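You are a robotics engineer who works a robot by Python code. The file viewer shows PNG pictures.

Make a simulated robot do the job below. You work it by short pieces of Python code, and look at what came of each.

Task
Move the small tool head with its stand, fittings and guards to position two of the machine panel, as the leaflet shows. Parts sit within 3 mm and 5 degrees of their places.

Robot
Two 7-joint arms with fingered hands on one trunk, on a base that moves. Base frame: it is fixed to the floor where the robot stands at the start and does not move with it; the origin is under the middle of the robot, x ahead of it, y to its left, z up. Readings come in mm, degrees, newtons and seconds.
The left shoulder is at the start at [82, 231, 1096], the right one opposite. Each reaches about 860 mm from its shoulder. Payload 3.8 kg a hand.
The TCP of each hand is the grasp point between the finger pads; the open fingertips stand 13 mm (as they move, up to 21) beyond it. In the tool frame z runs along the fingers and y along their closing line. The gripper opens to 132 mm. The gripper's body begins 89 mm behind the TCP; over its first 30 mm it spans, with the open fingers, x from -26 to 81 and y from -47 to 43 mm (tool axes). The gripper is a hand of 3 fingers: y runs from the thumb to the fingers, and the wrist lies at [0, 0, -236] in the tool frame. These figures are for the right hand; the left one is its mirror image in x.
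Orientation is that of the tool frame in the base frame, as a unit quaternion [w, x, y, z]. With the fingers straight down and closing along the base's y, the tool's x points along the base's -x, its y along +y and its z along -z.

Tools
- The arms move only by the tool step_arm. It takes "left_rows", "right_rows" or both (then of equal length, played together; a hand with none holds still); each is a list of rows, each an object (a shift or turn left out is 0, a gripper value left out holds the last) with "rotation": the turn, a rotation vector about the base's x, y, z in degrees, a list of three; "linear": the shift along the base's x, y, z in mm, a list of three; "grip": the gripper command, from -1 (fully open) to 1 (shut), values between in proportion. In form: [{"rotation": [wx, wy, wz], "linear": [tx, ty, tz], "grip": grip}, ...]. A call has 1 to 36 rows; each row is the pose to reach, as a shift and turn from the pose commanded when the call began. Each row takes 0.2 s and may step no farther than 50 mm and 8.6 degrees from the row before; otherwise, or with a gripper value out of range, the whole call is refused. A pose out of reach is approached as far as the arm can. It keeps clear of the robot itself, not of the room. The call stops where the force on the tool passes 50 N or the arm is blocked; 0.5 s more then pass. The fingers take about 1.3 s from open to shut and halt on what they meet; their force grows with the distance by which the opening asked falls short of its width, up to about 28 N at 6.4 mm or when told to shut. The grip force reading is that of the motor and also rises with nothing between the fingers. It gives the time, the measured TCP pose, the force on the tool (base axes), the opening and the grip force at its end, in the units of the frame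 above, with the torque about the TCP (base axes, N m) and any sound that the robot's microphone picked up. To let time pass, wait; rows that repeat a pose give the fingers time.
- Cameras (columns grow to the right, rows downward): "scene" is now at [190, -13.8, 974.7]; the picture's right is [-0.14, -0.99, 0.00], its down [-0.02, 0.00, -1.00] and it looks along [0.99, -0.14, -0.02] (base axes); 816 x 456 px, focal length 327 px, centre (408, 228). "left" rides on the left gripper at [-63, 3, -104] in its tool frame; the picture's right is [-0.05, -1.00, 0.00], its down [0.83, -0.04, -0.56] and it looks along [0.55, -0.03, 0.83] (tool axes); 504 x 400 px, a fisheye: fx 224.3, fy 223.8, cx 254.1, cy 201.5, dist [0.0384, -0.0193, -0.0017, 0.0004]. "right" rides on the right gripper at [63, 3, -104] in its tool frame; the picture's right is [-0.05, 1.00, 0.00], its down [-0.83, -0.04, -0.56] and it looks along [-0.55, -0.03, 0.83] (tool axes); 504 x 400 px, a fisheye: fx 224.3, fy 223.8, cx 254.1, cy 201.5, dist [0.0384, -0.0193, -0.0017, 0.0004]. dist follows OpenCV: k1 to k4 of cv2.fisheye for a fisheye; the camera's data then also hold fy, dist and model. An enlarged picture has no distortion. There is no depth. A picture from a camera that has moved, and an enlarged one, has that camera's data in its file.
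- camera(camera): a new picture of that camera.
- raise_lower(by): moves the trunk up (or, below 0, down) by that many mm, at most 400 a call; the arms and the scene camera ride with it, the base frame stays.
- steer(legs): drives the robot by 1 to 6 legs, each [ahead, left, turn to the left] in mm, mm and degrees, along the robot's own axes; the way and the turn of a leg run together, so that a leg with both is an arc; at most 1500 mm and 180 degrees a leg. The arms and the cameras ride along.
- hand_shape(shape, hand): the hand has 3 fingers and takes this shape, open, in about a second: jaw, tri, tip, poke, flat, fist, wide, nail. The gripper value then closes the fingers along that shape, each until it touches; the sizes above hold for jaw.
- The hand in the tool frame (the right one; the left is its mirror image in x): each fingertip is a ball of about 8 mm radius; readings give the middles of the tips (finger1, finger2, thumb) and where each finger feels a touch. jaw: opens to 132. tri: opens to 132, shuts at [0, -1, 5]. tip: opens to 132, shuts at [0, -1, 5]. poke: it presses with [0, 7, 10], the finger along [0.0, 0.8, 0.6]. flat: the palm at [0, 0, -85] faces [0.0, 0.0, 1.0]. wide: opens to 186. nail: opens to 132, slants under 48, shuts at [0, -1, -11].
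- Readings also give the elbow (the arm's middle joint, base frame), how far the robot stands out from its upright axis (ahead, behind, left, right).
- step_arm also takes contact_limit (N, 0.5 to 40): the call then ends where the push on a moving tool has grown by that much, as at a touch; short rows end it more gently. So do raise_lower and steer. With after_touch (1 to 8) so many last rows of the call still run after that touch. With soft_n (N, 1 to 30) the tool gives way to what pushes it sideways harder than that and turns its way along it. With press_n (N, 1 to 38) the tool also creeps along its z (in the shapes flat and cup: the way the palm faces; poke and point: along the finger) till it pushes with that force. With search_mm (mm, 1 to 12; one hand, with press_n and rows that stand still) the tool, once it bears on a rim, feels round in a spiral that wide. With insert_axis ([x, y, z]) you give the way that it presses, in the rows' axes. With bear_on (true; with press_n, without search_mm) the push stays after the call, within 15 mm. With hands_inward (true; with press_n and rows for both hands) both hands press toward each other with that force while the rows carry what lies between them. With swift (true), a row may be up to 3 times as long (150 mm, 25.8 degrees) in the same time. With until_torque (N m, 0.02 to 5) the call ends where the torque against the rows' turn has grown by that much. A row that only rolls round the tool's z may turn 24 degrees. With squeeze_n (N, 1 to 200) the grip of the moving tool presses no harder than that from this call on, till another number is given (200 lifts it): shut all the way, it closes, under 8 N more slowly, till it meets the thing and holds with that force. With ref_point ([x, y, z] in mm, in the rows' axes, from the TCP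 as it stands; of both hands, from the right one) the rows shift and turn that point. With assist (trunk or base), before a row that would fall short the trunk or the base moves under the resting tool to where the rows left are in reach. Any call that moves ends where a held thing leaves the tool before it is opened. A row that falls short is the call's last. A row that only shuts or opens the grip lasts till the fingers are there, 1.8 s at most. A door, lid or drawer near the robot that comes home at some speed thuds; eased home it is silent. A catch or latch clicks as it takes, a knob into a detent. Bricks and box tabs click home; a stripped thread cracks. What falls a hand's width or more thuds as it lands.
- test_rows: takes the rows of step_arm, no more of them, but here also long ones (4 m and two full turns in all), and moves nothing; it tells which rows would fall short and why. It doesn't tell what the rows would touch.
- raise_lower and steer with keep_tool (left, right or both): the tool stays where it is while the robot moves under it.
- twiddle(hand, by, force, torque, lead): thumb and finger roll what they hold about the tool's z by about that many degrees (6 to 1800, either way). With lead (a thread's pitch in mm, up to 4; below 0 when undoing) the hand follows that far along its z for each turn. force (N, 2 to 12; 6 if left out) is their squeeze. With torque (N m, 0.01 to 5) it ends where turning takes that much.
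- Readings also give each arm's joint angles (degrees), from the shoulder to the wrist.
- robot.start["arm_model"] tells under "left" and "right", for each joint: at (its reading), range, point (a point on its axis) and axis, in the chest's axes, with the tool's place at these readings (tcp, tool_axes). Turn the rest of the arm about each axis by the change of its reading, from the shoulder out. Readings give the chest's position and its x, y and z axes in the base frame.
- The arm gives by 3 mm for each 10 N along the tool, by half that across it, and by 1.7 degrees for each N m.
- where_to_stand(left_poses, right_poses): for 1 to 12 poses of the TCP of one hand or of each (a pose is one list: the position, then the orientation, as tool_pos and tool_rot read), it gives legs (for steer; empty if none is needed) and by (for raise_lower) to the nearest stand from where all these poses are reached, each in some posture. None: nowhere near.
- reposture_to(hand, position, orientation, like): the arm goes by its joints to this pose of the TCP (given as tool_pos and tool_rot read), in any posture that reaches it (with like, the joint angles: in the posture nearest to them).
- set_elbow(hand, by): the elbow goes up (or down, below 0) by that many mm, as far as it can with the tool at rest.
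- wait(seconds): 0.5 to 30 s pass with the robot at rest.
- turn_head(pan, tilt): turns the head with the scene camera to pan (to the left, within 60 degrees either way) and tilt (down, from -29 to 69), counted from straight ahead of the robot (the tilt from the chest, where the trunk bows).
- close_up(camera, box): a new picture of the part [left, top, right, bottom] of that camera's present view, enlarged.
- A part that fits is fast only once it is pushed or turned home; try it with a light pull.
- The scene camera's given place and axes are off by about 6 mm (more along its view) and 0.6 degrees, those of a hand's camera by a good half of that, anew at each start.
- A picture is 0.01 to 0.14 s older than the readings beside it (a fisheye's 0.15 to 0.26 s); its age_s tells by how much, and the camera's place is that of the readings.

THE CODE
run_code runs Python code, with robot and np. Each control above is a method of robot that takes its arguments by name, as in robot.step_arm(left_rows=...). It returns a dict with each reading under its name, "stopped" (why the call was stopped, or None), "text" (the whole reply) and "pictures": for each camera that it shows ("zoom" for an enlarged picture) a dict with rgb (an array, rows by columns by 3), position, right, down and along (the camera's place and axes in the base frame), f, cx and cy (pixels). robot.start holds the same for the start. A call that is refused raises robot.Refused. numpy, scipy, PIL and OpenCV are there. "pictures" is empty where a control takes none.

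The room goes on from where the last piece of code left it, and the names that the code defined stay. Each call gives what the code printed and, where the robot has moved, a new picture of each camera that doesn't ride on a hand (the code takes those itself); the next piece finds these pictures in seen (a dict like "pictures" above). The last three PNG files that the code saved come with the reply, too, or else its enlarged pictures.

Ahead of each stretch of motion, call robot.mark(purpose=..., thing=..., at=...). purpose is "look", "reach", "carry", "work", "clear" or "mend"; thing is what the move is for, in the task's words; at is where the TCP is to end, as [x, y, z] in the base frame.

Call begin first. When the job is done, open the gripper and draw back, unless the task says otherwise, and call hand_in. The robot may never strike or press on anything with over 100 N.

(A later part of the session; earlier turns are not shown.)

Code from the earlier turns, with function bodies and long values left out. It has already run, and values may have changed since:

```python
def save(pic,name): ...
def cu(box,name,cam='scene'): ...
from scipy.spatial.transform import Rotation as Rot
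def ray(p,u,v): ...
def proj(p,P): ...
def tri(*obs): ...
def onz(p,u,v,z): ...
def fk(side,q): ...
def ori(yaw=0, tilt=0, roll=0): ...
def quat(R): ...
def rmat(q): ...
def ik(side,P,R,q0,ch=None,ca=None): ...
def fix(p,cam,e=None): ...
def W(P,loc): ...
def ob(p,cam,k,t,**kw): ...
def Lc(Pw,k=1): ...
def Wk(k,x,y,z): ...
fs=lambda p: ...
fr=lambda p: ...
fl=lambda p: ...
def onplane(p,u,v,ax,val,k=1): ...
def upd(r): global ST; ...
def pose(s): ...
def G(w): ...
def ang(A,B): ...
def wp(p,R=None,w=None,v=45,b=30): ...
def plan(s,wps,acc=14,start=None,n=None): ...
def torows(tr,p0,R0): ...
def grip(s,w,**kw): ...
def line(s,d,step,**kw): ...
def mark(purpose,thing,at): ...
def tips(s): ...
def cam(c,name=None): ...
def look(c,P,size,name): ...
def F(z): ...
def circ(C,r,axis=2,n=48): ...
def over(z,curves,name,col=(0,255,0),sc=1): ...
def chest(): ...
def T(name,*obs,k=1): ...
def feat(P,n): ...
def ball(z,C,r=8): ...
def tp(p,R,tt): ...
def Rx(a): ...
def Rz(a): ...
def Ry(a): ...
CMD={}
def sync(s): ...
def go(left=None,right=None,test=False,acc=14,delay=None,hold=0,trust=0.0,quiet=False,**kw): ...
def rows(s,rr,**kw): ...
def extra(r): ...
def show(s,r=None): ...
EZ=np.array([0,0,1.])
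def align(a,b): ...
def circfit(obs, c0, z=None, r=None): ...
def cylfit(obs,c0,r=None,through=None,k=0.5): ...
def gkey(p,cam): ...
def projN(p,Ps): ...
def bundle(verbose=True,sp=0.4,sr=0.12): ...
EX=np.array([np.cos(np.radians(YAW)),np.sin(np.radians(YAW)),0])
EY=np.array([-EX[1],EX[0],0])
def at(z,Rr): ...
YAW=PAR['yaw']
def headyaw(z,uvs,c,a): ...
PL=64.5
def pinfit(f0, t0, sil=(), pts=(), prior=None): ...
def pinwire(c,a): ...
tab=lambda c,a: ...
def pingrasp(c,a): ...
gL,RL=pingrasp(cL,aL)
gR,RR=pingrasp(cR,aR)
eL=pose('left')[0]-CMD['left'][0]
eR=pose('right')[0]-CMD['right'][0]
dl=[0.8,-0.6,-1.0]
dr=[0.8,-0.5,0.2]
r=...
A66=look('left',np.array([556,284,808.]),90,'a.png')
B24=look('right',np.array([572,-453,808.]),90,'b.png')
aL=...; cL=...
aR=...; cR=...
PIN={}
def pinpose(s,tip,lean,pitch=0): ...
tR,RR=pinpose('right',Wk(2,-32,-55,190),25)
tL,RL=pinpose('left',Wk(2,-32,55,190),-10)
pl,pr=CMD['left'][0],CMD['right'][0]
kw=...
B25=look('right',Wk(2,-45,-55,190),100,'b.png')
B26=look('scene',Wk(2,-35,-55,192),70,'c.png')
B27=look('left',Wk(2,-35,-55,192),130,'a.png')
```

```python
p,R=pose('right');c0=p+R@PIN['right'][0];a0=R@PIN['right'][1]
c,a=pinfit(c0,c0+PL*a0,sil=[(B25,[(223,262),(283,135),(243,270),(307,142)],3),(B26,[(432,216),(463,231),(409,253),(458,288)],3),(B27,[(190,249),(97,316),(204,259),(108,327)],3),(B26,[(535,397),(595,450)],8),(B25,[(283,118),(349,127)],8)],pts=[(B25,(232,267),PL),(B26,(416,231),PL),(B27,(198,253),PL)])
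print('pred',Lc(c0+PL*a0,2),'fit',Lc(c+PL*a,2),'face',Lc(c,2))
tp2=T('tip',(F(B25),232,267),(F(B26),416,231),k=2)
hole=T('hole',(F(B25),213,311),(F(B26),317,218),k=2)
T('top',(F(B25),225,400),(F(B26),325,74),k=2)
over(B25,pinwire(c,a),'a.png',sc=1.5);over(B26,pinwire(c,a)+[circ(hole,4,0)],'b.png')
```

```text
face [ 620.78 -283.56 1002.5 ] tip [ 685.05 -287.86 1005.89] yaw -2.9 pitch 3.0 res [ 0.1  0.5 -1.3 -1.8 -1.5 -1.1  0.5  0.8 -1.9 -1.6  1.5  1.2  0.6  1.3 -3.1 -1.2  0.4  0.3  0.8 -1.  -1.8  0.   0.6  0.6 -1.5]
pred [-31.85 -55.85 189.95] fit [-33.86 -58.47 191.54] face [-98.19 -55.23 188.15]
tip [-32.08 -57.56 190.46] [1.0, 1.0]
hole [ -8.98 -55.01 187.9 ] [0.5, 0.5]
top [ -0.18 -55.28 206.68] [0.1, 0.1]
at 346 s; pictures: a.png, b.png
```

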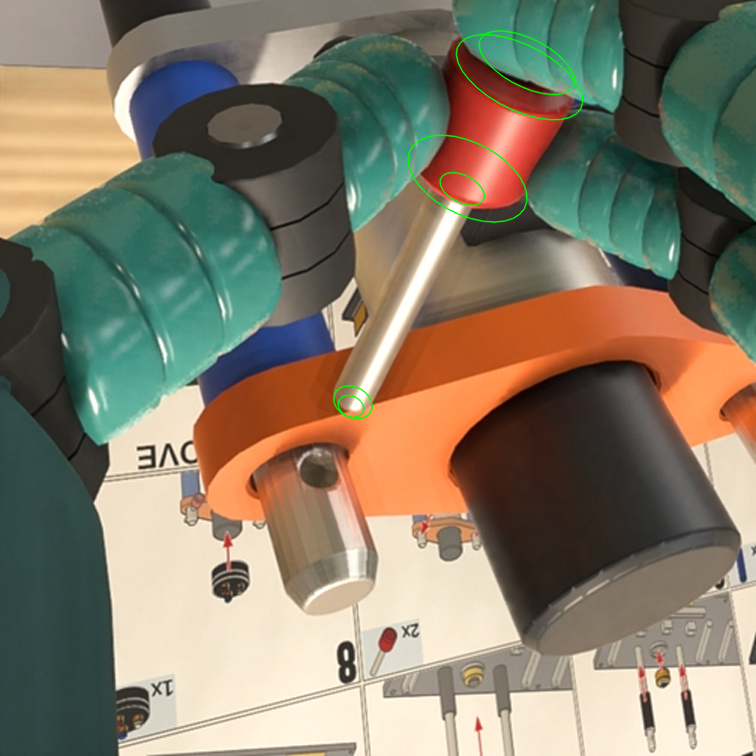

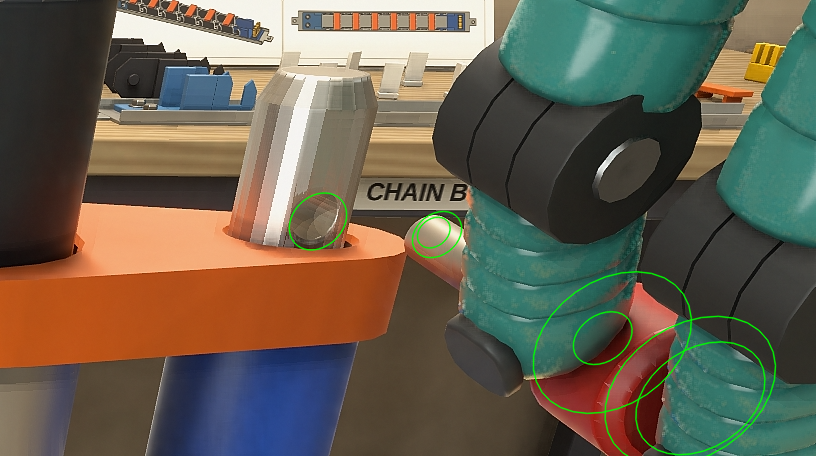

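```python
import inspect
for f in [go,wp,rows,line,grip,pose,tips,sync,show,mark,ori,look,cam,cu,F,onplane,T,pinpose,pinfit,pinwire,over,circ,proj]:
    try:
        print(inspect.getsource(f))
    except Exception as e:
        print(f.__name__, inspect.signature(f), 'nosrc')
print(CMD)
print(pose('right'),pose('left'))
```

```text
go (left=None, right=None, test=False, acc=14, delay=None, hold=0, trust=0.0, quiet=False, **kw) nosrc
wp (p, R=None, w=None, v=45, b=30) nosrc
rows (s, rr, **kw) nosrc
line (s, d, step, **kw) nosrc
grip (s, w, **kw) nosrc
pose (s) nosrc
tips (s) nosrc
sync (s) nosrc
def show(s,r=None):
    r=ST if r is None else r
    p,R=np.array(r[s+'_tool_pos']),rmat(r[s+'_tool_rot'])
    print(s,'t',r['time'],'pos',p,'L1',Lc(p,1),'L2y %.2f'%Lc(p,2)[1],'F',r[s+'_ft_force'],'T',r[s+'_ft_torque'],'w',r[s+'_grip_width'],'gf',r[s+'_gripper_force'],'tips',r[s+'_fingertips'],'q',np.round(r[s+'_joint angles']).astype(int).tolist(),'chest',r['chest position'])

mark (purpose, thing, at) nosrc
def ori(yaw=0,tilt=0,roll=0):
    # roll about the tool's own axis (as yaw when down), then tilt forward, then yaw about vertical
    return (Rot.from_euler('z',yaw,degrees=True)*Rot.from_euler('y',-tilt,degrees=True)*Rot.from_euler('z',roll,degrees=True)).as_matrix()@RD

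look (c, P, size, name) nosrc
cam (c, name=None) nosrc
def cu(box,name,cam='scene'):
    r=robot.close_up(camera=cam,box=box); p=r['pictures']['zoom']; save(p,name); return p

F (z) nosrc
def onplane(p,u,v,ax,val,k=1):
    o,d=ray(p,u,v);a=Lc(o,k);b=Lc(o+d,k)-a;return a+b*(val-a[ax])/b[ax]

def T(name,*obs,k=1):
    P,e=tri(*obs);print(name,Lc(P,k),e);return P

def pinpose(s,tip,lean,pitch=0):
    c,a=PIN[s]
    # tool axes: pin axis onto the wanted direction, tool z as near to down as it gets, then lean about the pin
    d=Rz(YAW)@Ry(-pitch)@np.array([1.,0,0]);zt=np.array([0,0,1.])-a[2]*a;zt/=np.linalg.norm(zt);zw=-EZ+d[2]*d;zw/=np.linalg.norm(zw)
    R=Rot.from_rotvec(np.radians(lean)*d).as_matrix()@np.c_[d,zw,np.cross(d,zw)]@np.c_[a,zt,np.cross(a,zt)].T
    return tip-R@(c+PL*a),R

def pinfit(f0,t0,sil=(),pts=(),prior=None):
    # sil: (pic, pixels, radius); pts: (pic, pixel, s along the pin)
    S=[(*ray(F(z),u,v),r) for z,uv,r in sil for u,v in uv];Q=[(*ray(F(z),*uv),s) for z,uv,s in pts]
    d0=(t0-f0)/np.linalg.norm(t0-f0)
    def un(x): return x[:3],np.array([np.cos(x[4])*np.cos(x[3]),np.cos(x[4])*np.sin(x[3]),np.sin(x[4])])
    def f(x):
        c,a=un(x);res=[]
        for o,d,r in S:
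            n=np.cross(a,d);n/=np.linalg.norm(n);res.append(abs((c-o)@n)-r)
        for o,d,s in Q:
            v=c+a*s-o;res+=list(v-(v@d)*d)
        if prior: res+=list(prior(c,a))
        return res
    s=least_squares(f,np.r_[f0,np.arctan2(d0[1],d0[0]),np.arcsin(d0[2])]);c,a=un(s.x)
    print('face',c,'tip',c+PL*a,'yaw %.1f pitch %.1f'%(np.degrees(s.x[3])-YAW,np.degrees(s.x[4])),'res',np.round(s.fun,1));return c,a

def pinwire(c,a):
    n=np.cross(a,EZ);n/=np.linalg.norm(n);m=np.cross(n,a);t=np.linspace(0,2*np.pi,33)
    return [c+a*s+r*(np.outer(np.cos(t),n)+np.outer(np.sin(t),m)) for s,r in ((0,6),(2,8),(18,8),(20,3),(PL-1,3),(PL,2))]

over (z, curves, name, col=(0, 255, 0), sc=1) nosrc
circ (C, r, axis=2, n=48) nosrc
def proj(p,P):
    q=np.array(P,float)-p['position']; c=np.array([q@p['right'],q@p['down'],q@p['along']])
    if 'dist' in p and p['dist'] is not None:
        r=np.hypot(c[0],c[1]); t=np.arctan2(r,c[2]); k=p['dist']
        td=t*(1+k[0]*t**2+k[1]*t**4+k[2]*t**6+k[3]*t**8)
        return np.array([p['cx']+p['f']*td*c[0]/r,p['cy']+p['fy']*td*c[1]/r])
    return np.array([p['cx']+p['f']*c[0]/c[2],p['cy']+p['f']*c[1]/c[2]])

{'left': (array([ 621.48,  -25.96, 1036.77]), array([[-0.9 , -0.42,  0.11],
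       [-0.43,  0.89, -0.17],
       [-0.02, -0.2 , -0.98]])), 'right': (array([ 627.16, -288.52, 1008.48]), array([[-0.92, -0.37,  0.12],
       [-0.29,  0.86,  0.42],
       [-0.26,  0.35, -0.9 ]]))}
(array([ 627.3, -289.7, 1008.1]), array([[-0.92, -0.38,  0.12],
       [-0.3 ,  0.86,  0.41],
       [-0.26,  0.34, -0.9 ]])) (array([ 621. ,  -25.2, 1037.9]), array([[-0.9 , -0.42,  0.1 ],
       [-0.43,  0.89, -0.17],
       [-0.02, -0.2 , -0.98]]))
at 346 s; pictures: none, as the robot has not moved
```

```python
tgt=Wk(2,-20,-55,188)
C1=look('right',tgt,90,'a.png');C2=look('scene',Wk(2,-40,-55,188),160,'b.png');p=cam('right','c.png')
print(Lc(F(C1)['position'],2),Lc(F(C2)['position'],2))
```

```text
[-162.1  -123.64  267.83] [-292.04   80.97  244.1 ]
at 346 s; pictures: a.png, b.png, c.png
```

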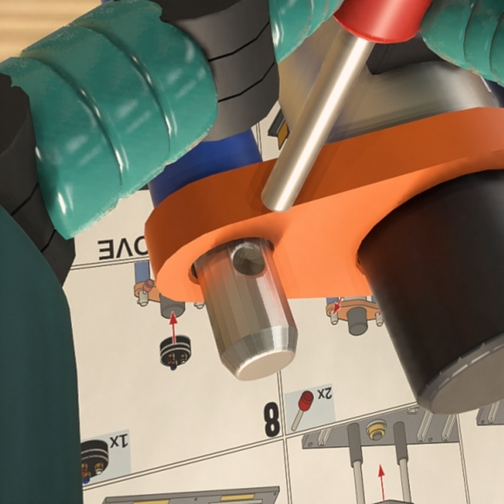

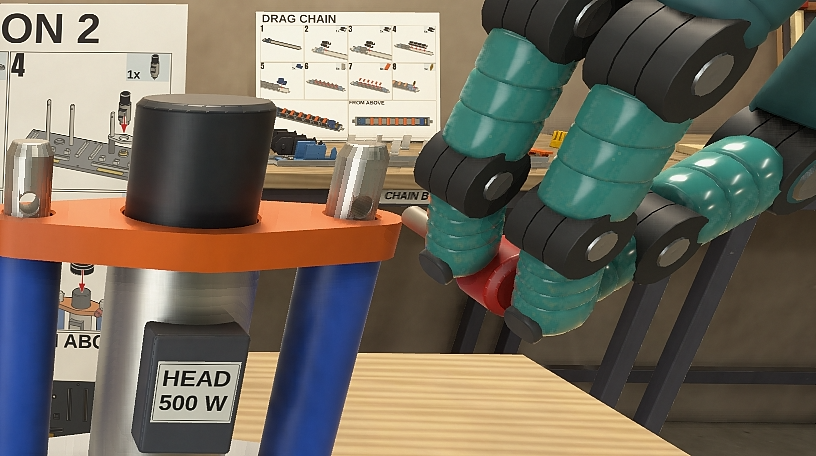

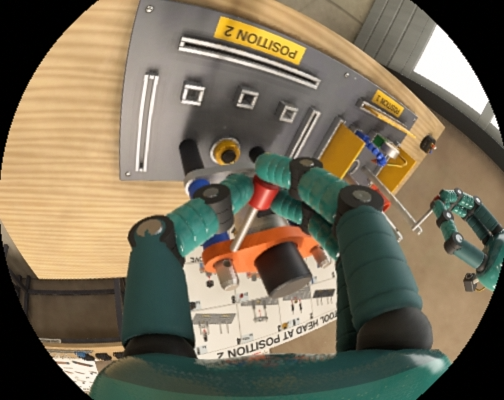

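```python
tip=T('tip',(F(C1),276,202),(F(C2),407,214),k=2)
hole=T('hole',(F(C1),248,258),(F(C2),361,208),k=2)
p,R=pose('right');c,a=PIN['right'];print('pred face',Lc(p+R@c,2),'tip',Lc(p+R@(c+PL*a),2))
over(C1,pinwire(p+R@c,R@a)+[circ(Wk(2,-7.3,-55,188.4),4,0)],'a.png',sc=2)
over(C2,pinwire(p+R@c,R@a)+[circ(Wk(2,-7.3,-55,188.4),4,0),circ(Wk(2,-7.3,55,188.4),4,0)],'b.png',sc=2)
```

```text
tip [-32.76 -57.33 190.52] [0.7, 0.7]
hole [ -7.9  -54.85 187.42] [0.5, 0.5]
pred face [-96.34 -56.23 189.56] tip [-31.85 -55.85 189.95]
at 346 s; pictures: a.png, b.png
```

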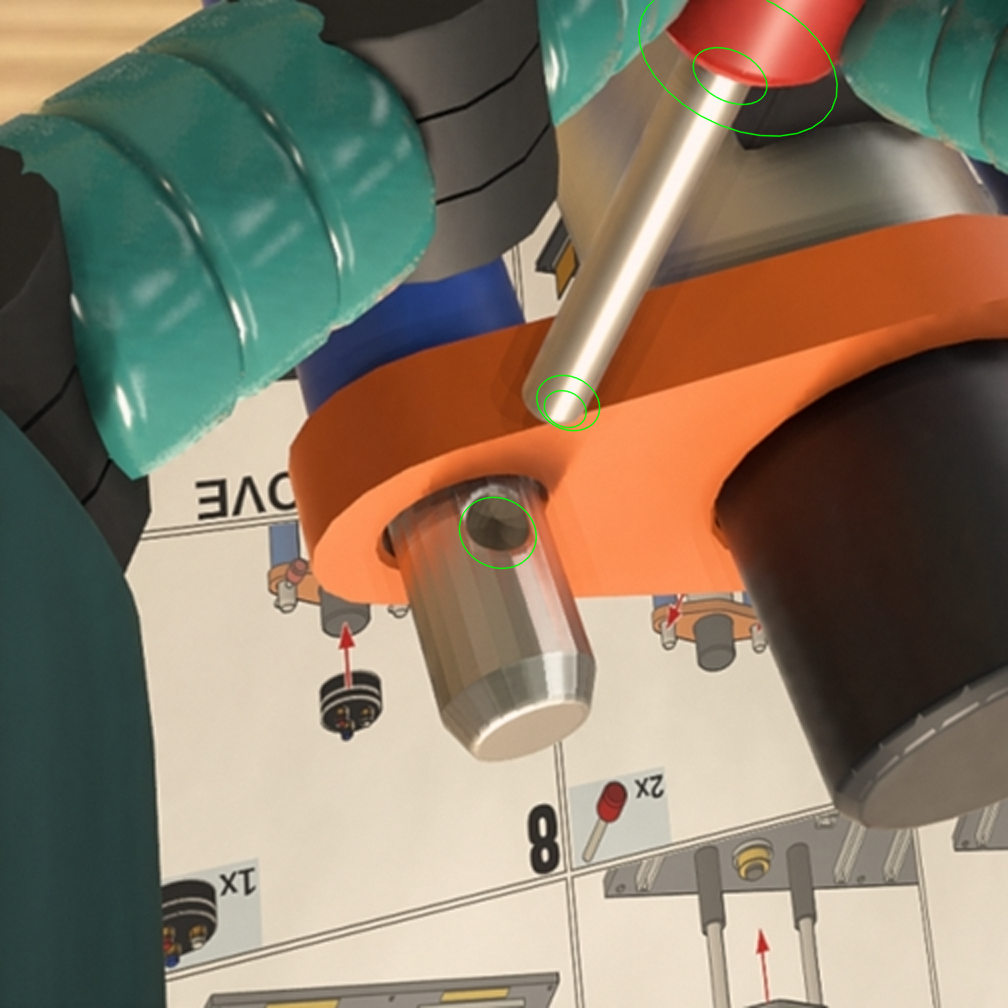

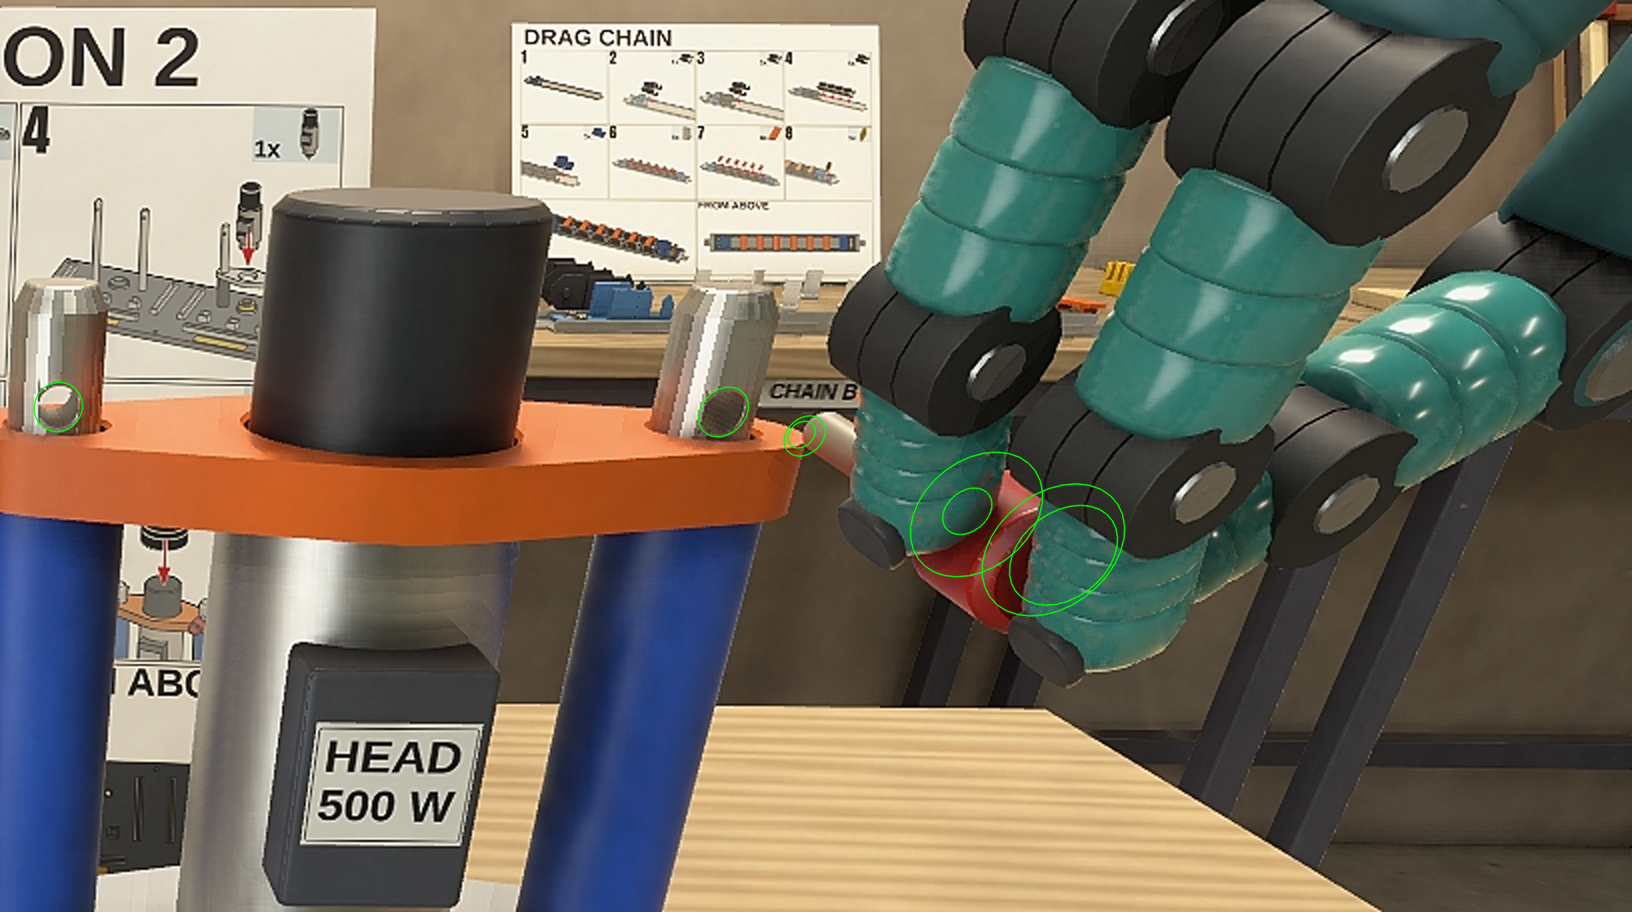

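```python
p,R=pose('right')
dR=Rz(1.8)@Ry(1.8)
print(dR@np.array([1,0,0]))
tipm=Wk(2,-32.5,-57.3,190.4)
newtip=Wk(2,-11.5,-54.9,187.9)
pn=newtip+dR@(p-tipm);Rn=dR@R
mark('carry','right red pin',pn+37*EX)
r=go(right=[wp(pn,Rn,None,v=7)],hold=1)
show('right');print(pn)
C1=look('right',Wk(2,-15,-55,188),60,'a.png');C2=look('scene',Wk(2,-25,-55,188),100,'b.png')
```

```text
[ 1.    0.03 -0.03]
  > left_touch: [[-9.4, 8.1, 5.8], [6.3, 0.3, 3.8], [-3.0, -6.1, 5.0]]
  > right_touch: [[4.5, 2.1, 4.6], [-9.2, 7.8, 6.3], [-2.5, -7.1, 4.7]]
right t 347.0 pos [ 647.7 -291.2 1006.8] L1 [ -71.15 -362.43  192.45] L2y -62.43 F [1.0, 0.4, 0.4] T [-0.02, 0.03, 0.0] w 7.2 gf 8.1 tips [[12.3, 4.6, 4.7], [-12.5, 12.5, 4.8], [0.0, -12.3, 2.4]] q [81, 74, -62, 116, 104, -68, -54] chest [207.3, -143.4, 1178.5]
   err [-0.89 -1.7  -0.66] [-0.62 -0.06  0.17] rows 5
right t 347.0 pos [ 647.7 -291.2 1006.8] L1 [ -71.15 -362.43  192.45] L2y -62.43 F [1.0, 0.4, 0.4] T [-0.02, 0.03, 0.0] w 7.2 gf 8.1 tips [[12.3, 4.6, 4.7], [-12.5, 12.5, 4.8], [0.0, -12.3, 2.4]] q [81, 74, -62, 116, 104, -68, -54] chest [207.3, -143.4, 1178.5]
[ 648.59 -289.5  1007.46]
at 347 s; pictures: scene, a.png, b.png
```

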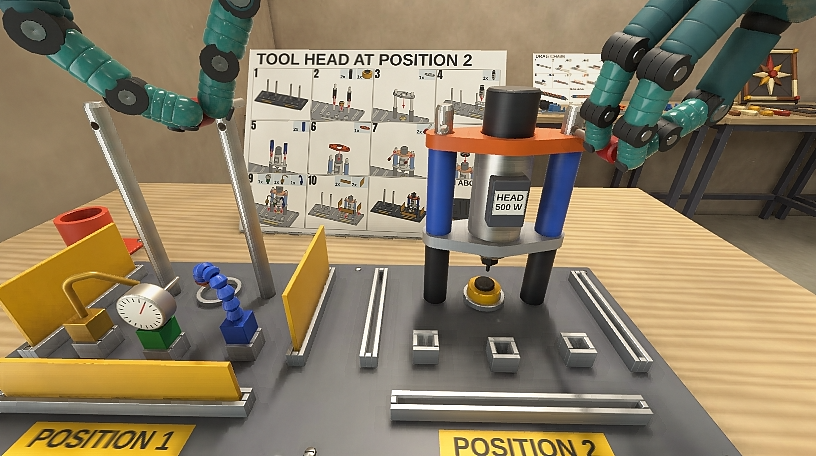

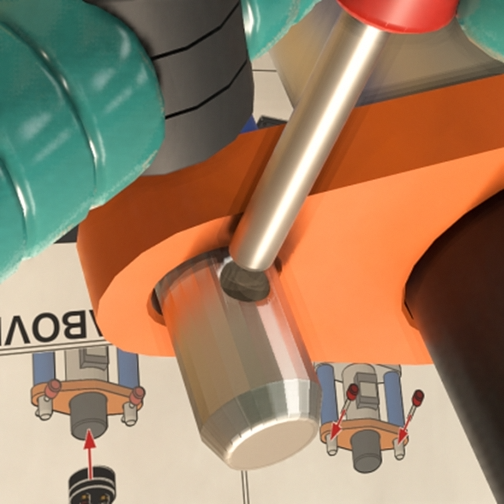

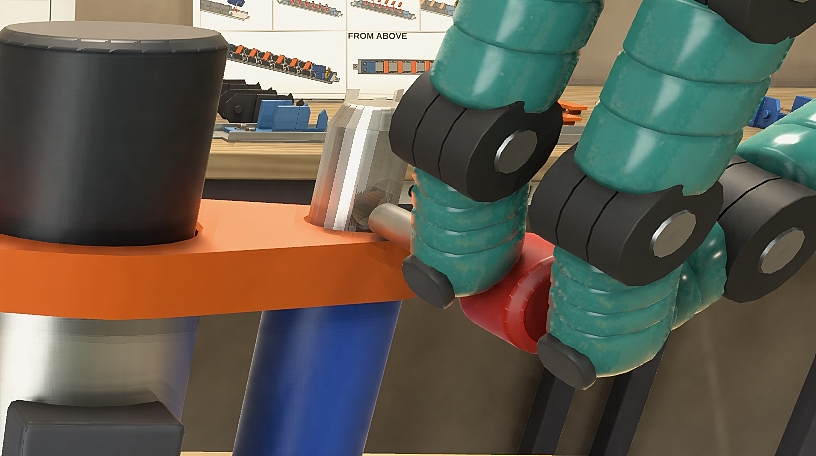

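```python
tip=T('tip',(F(C1),252,254),(F(C2),382,219),k=2)
hole=T('hole',(F(C1),245,278),(F(C2),372,209),k=2)
p2,R2=pose('right')
tp=p2+R2@(R.T@(tipm-p));print('pred',Lc(tp,2))
cc=tp-PL*EX
over(C1,pinwire(cc,EX)+[circ(Wk(2,-7.3,-55,187.9),4,0)],'a.png',sc=2)
over(C2,pinwire(cc,EX)+[circ(Wk(2,-7.3,-55,187.9),4,0)],'b.png',sc=2)
```

```text
tip [-12.46 -55.23 187.59] [0.3, 0.3]
hole [ -8.25 -54.96 188.47] [0.1, 0.1]
pred [-12.38 -56.5  187.25]
at 347 s; pictures: a.png, b.png
```

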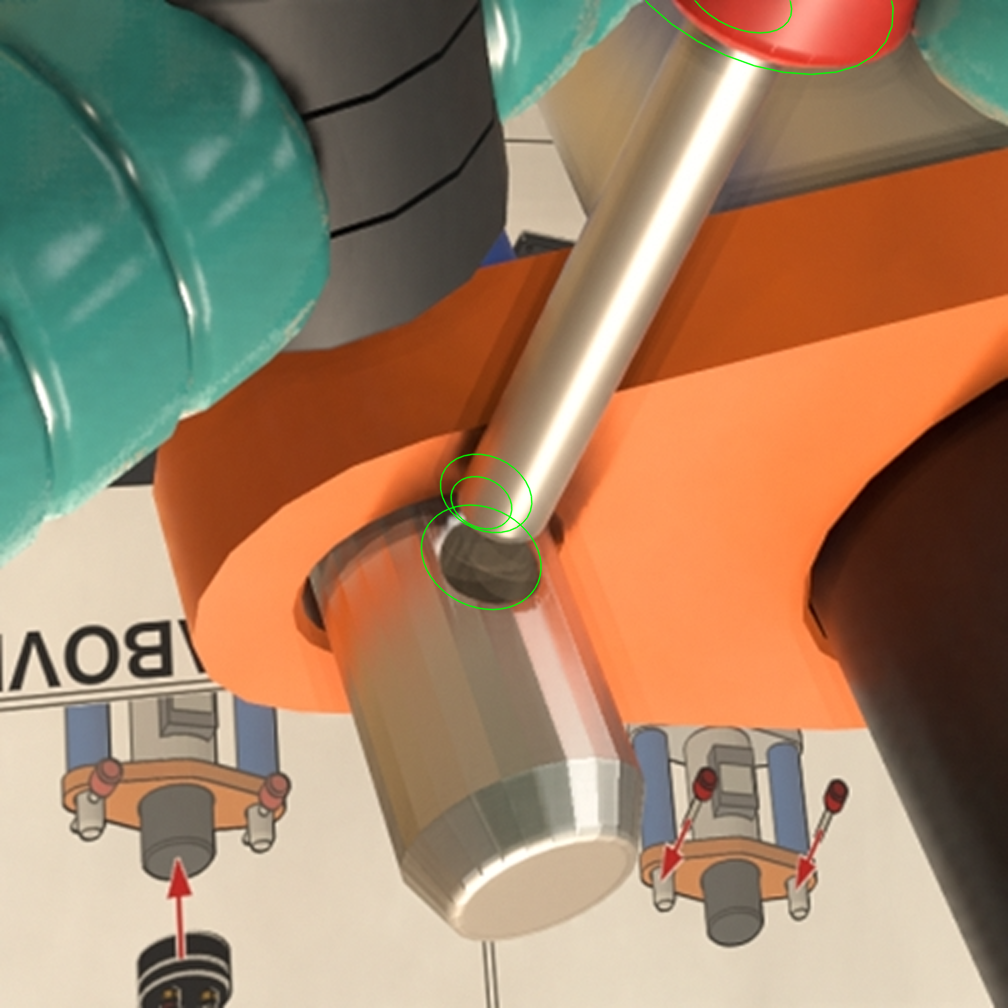

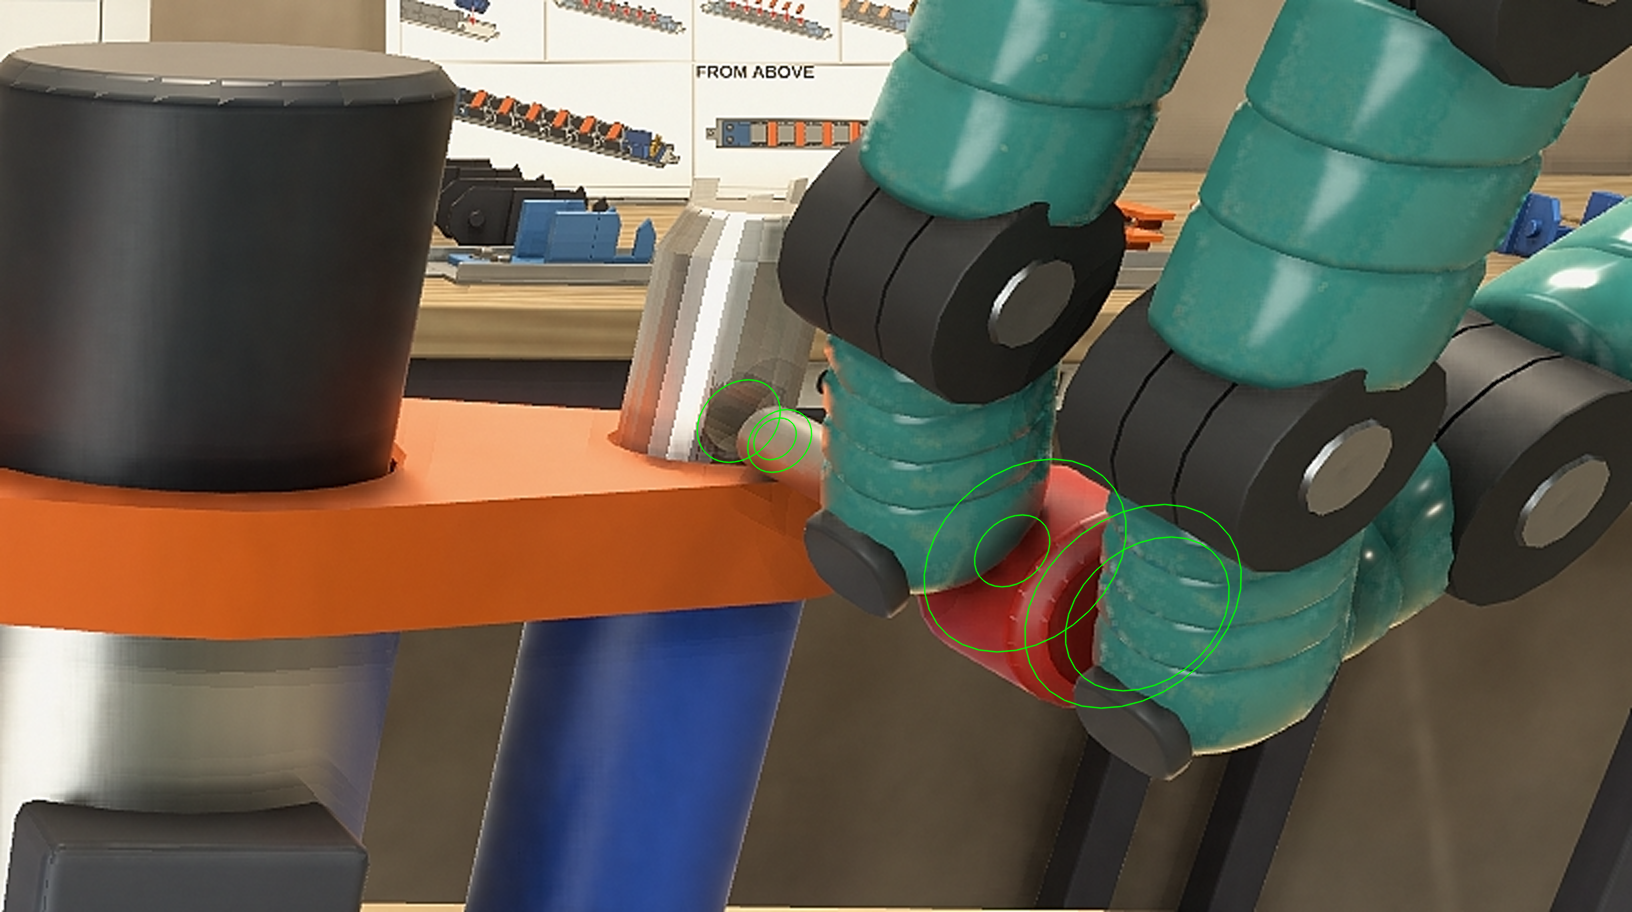

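```python
d=38.0*EX+0.5*EZ+0.1*EY
mark('work','right red pin',pose('right')[0]+d)
r=line('right',d,4,contact_limit=5)
show('right');print(r['stopped'])
p3,R3=pose('right');print('moved',Lc(p3,2)-Lc(p2,2))
C1=look('right',Wk(2,-10,-55,188),90,'a.png');C2=look('scene',Wk(2,-15,-55,188),100,'b.png')
```

```text
> left_touch: [[-9.1, 8.5, 6.2], [5.5, 0.1, 3.4], [-3.4, -5.8, 5.1]]
  > right_touch: [[4.9, 2.4, 5.1], [-8.3, 6.7, 5.6], [-3.6, -7.1, 5.2]]
right t 349.4 pos [ 686.7 -290.2 1008.2] L1 [ -32.18 -360.79  193.85] L2y -60.79 F [0.3, -0.6, -0.3] T [-0.01, 0.03, 0.02] w 7.7 gf 8.4 tips [[12.3, 4.6, 4.7], [-12.5, 12.5, 4.8], [0.0, -12.3, 2.4]] q [82, 69, -62, 106, 104, -70, -59] chest [207.4, -143.4, 1178.5]
right t 349.4 pos [ 686.7 -290.2 1008.2] L1 [ -32.18 -360.79  193.85] L2y -60.79 F [0.3, -0.6, -0.3] T [-0.01, 0.03, 0.02] w 7.7 gf 8.4 tips [[12.3, 4.6, 4.7], [-12.5, 12.5, 4.8], [0.0, -12.3, 2.4]] q [82, 69, -62, 106, 104, -70, -59] chest [207.4, -143.4, 1178.5]
None
moved [38.98  1.64  1.4 ]
at 349 s; pictures: scene, a.png, b.png
```

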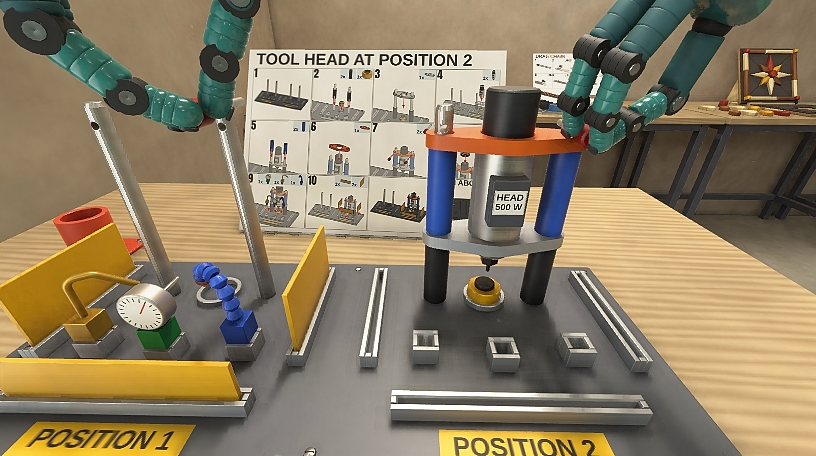

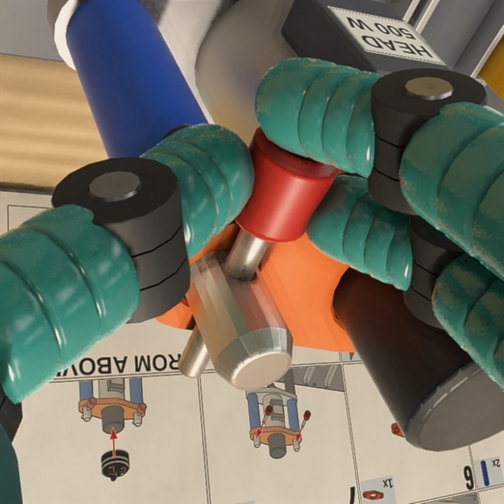

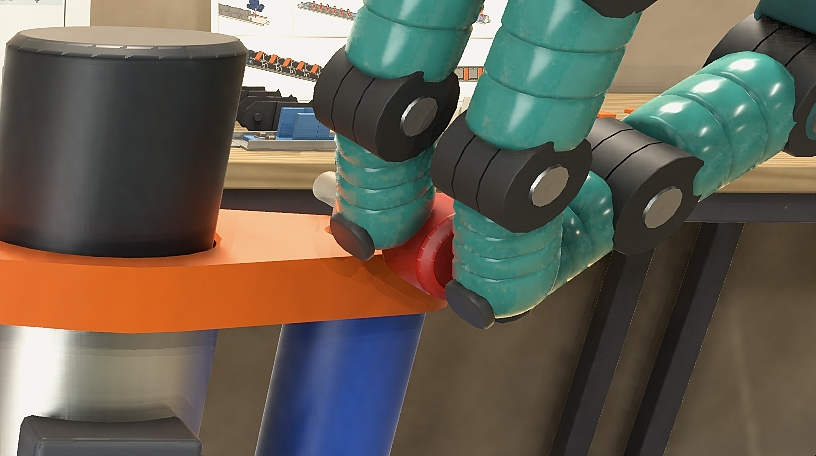

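```python
cc=Wk(2,-38.5,-55,187.9)
over(C1,pinwire(cc,EX)+[circ(Wk(2,0,-55,207),5.5)],'a.png',sc=2)
over(C2,pinwire(cc,EX),'b.png',sc=2)
print(tips('right'), [Lc(t,2) for t in tips('right')])
```

```text
[array([ 673.99, -288.49, 1002.71]), array([ 693.53, -273.44, 1011.03]), array([ 691.78, -299.67, 1001.75])] [array([-44.91, -59.29, 188.36]), array([-25.62, -43.92, 196.68]), array([-26.94, -70.17, 187.4 ])]
at 349 s; pictures: a.png, b.png
```

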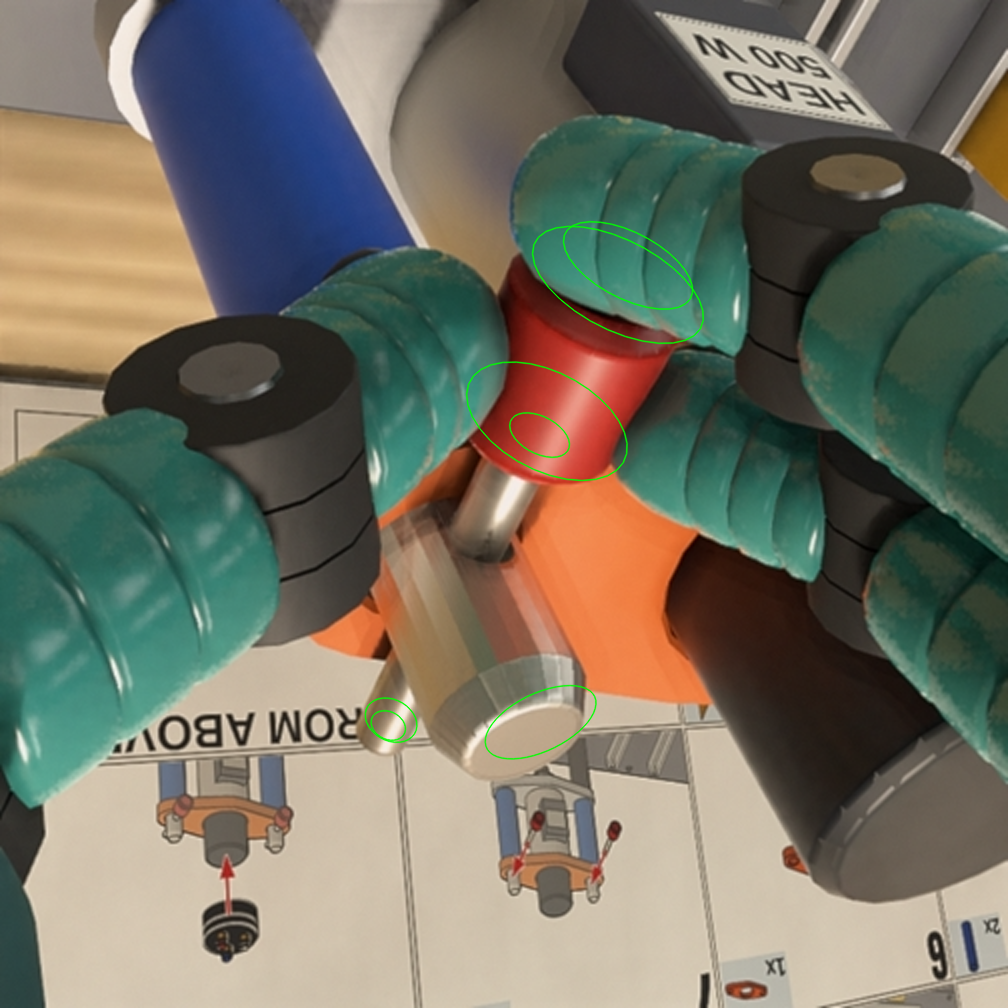

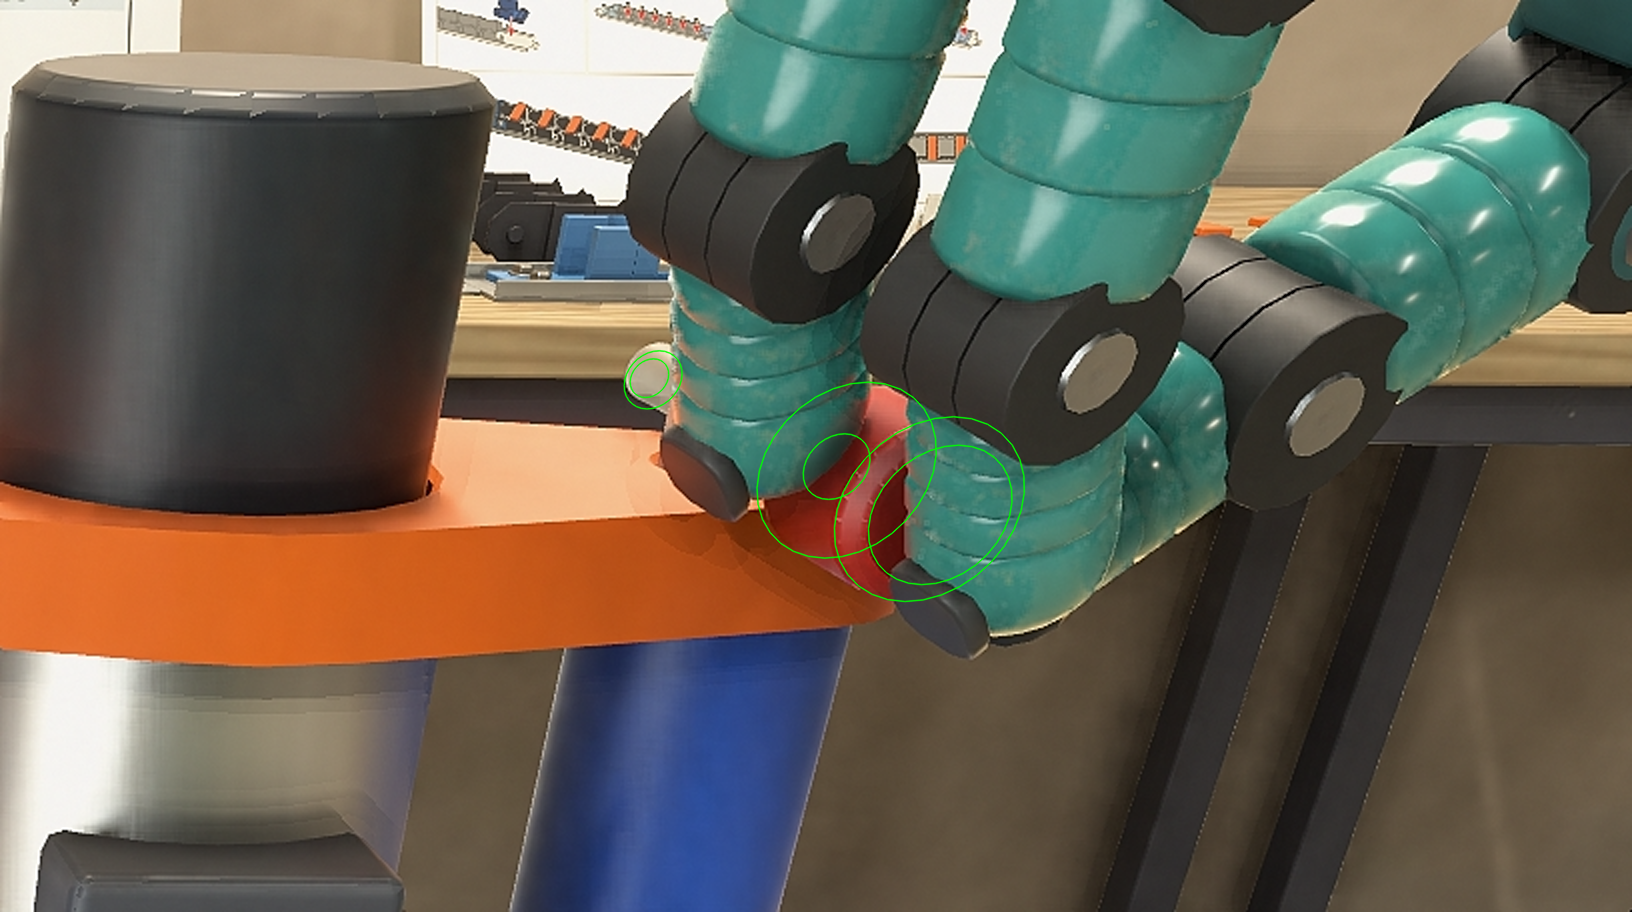

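```python
Rhose=Rz(YAW)@Rx(25)@ori(0,0,90)
p,R=CMD['right']
wR=[wp(p-40*R[:,2]-8*EX,R,26,v=22,b=15),wp(Wk(2,-115,-150,255),Rhose,34,v=40)]
tL,RL=pinpose('left',Wk(2,-19,55,189),-10)
wL=[wp(tL-22*EX+6*EZ,RL,None,v=35,b=20),wp(tL,RL,None,v=8)]
print(Lc(tL,2))
go(left=wL,right=wR,test=True,delay={'left':2})
print(robot.where_to_stand(right_poses=[list(Wk(1,-79.2,-68.1,35))+list(np.roll(Rot.from_matrix(Rhose).as_quat(),1)),list(Wk(2,-79.2,-68.1,35))+list(np.roll(Rot.from_matrix(Rhose).as_quat(),1))])['text'][:600])
```

```text
[-76.27  52.52 196.42]
14 rows: every row is in reach
left fingertips at the last pose, as now bent (base frame): [[649.0, -160.0, 1003.0], [631.0, -179.0, 1006.0], [648.0, -187.0, 1010.0]]
right fingertips at the last pose, as now bent (base frame): [[597.0, -387.0, 1060.0], [590.0, -365.0, 1070.0], [615.0, -377.0, 1067.0]]
legs: []
by: -100.0
at 349 s; pictures: scene
```

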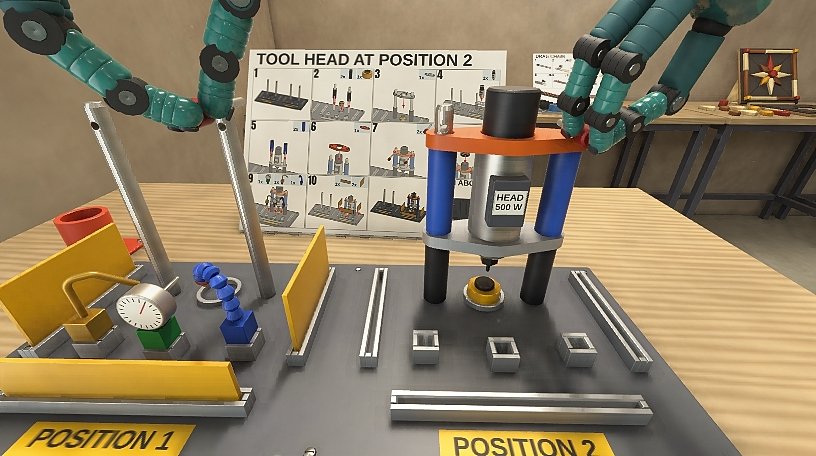

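```python
mark('clear','right red pin',Wk(2,-115,-150,255))
r=grip('right',26)
print(r['right_grip_width'],r.get('right_touch'),r['right_ft_force'])
mark('carry','left red pin',tL)
r=go(left=wL,right=wR,delay={'left':1},hold=1)
C3=look('left',Wk(2,-20,55,188),80,'a.png');C4=look('scene',Wk(2,-30,55,188),120,'b.png');C5=look('right',Wk(2,-30,20,188),200,'c.png')
```

```text
> left_touch: [[-9.7, 8.0, 5.4], [5.4, 0.2, 3.7], [-2.8, -5.7, 5.4]]
right t 350.5 pos [ 686.6 -290.3 1008.3] L1 [ -32.27 -360.89  193.95] L2y -60.89 F [0.0, 0.2, 0.5] T [-0.02, -0.01, 0.01] w 26.1 gf 0.0 tips [[12.0, 19.7, 5.2], [-11.9, 19.2, 5.1], [0.0, -22.0, 4.4]] q [82, 69, -62, 106, 104, -70, -59] chest [207.3, -143.4, 1178.5]
26.1 None [0.0, 0.2, 0.5]
  > left_touch: [[-8.9, 8.1, 6.3], [5.3, 1.0, 4.8], [-3.6, -6.8, 5.3]]
left t 353.6 pos [ 640.9 -176.6 1010.7] L1 [ -79.83 -247.96  196.35] L2y 52.04 F [0.9, 0.6, -0.5] T [-0.03, -0.01, 0.01] w 5.6 gf 12.4 tips [[-11.9, 11.6, 5.2], [12.1, 4.9, 3.5], [0.3, -12.2, 2.6]] q [116, 40, -92, 102, -76, 64, 18] chest [207.5, -143.4, 1178.3]
   err [-3.57 -0.42 -0.07] [ 0.02  0.06 -0.19] rows 15
right t 353.6 pos [ 601.6 -378.2 1069.9] L1 [-115.82 -450.18  255.55] L2y -150.17 F [-0.5, 0.8, 0.4] T [0.0, 0.03, 0.02] w 33.6 gf 0.0 tips [[12.0, 25.0, 4.4], [-11.7, 25.5, 6.5], [0.0, -25.5, 3.9]] q [74, 90, -48, 117, 120, -78, -133] chest [207.5, -143.4, 1178.3]
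   err [-0.82 -0.16  0.55] [-0.1  -0.55  0.07] rows 15
at 354 s; pictures: scene, a.png, b.png, c.png
```

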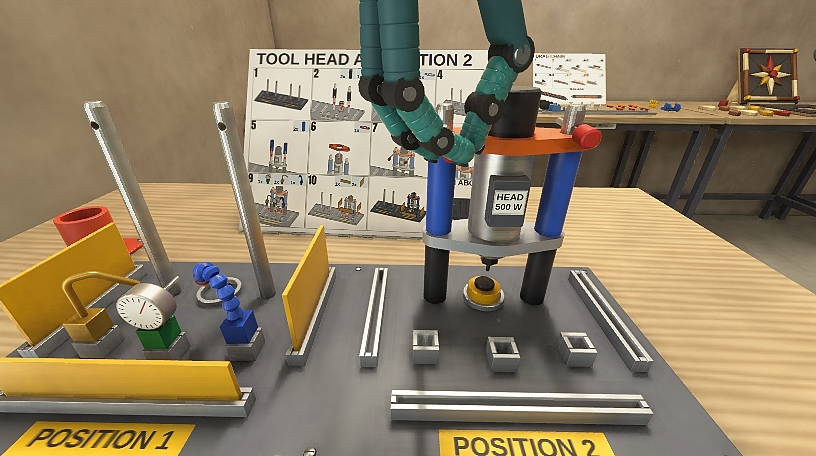

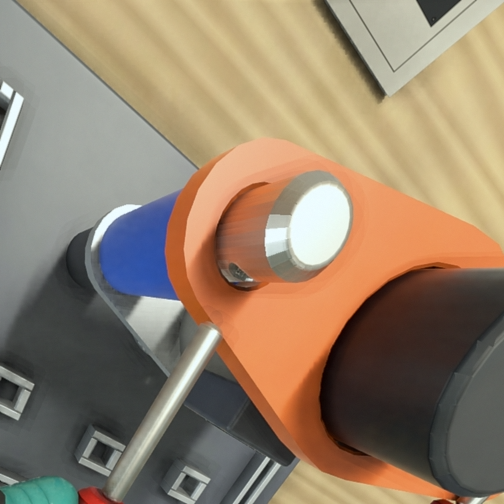

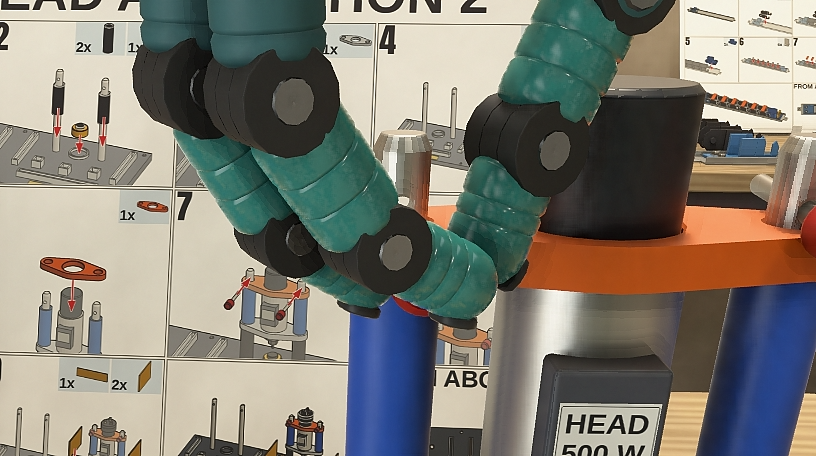

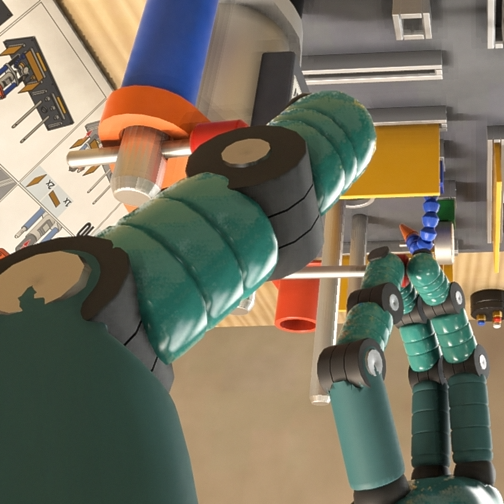

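```python
p,R=pose('left');c,a=PIN['left'];print('pred face',Lc(p+R@c,2),'tip',Lc(p+R@(c+PL*a),2))
C3=look('left',Wk(2,-35,55,188),80,'a.png');C5=look('right',Wk(2,-35,55,188),90,'c.png')
print(Lc(F(C3)['position'],2),Lc(F(C5)['position'],2))
cv=pinwire(p+R@c,R@a)+[circ(Wk(2,-7.3,55,187.9),4,0),circ(Wk(2,0,55,207),5.5),circ(Wk(2,0,55,201),8)]
over(C3,cv,'a.png',sc=2);over(C5,cv,'b.png',sc=2)
```

```text
pred face [-87.07  54.55 188.94] tip [-22.57  54.33 188.87]
[-34.58 101.07 293.59] [-114.76 -251.74  320.43]
at 354 s; pictures: c.png, a.png, b.png
```

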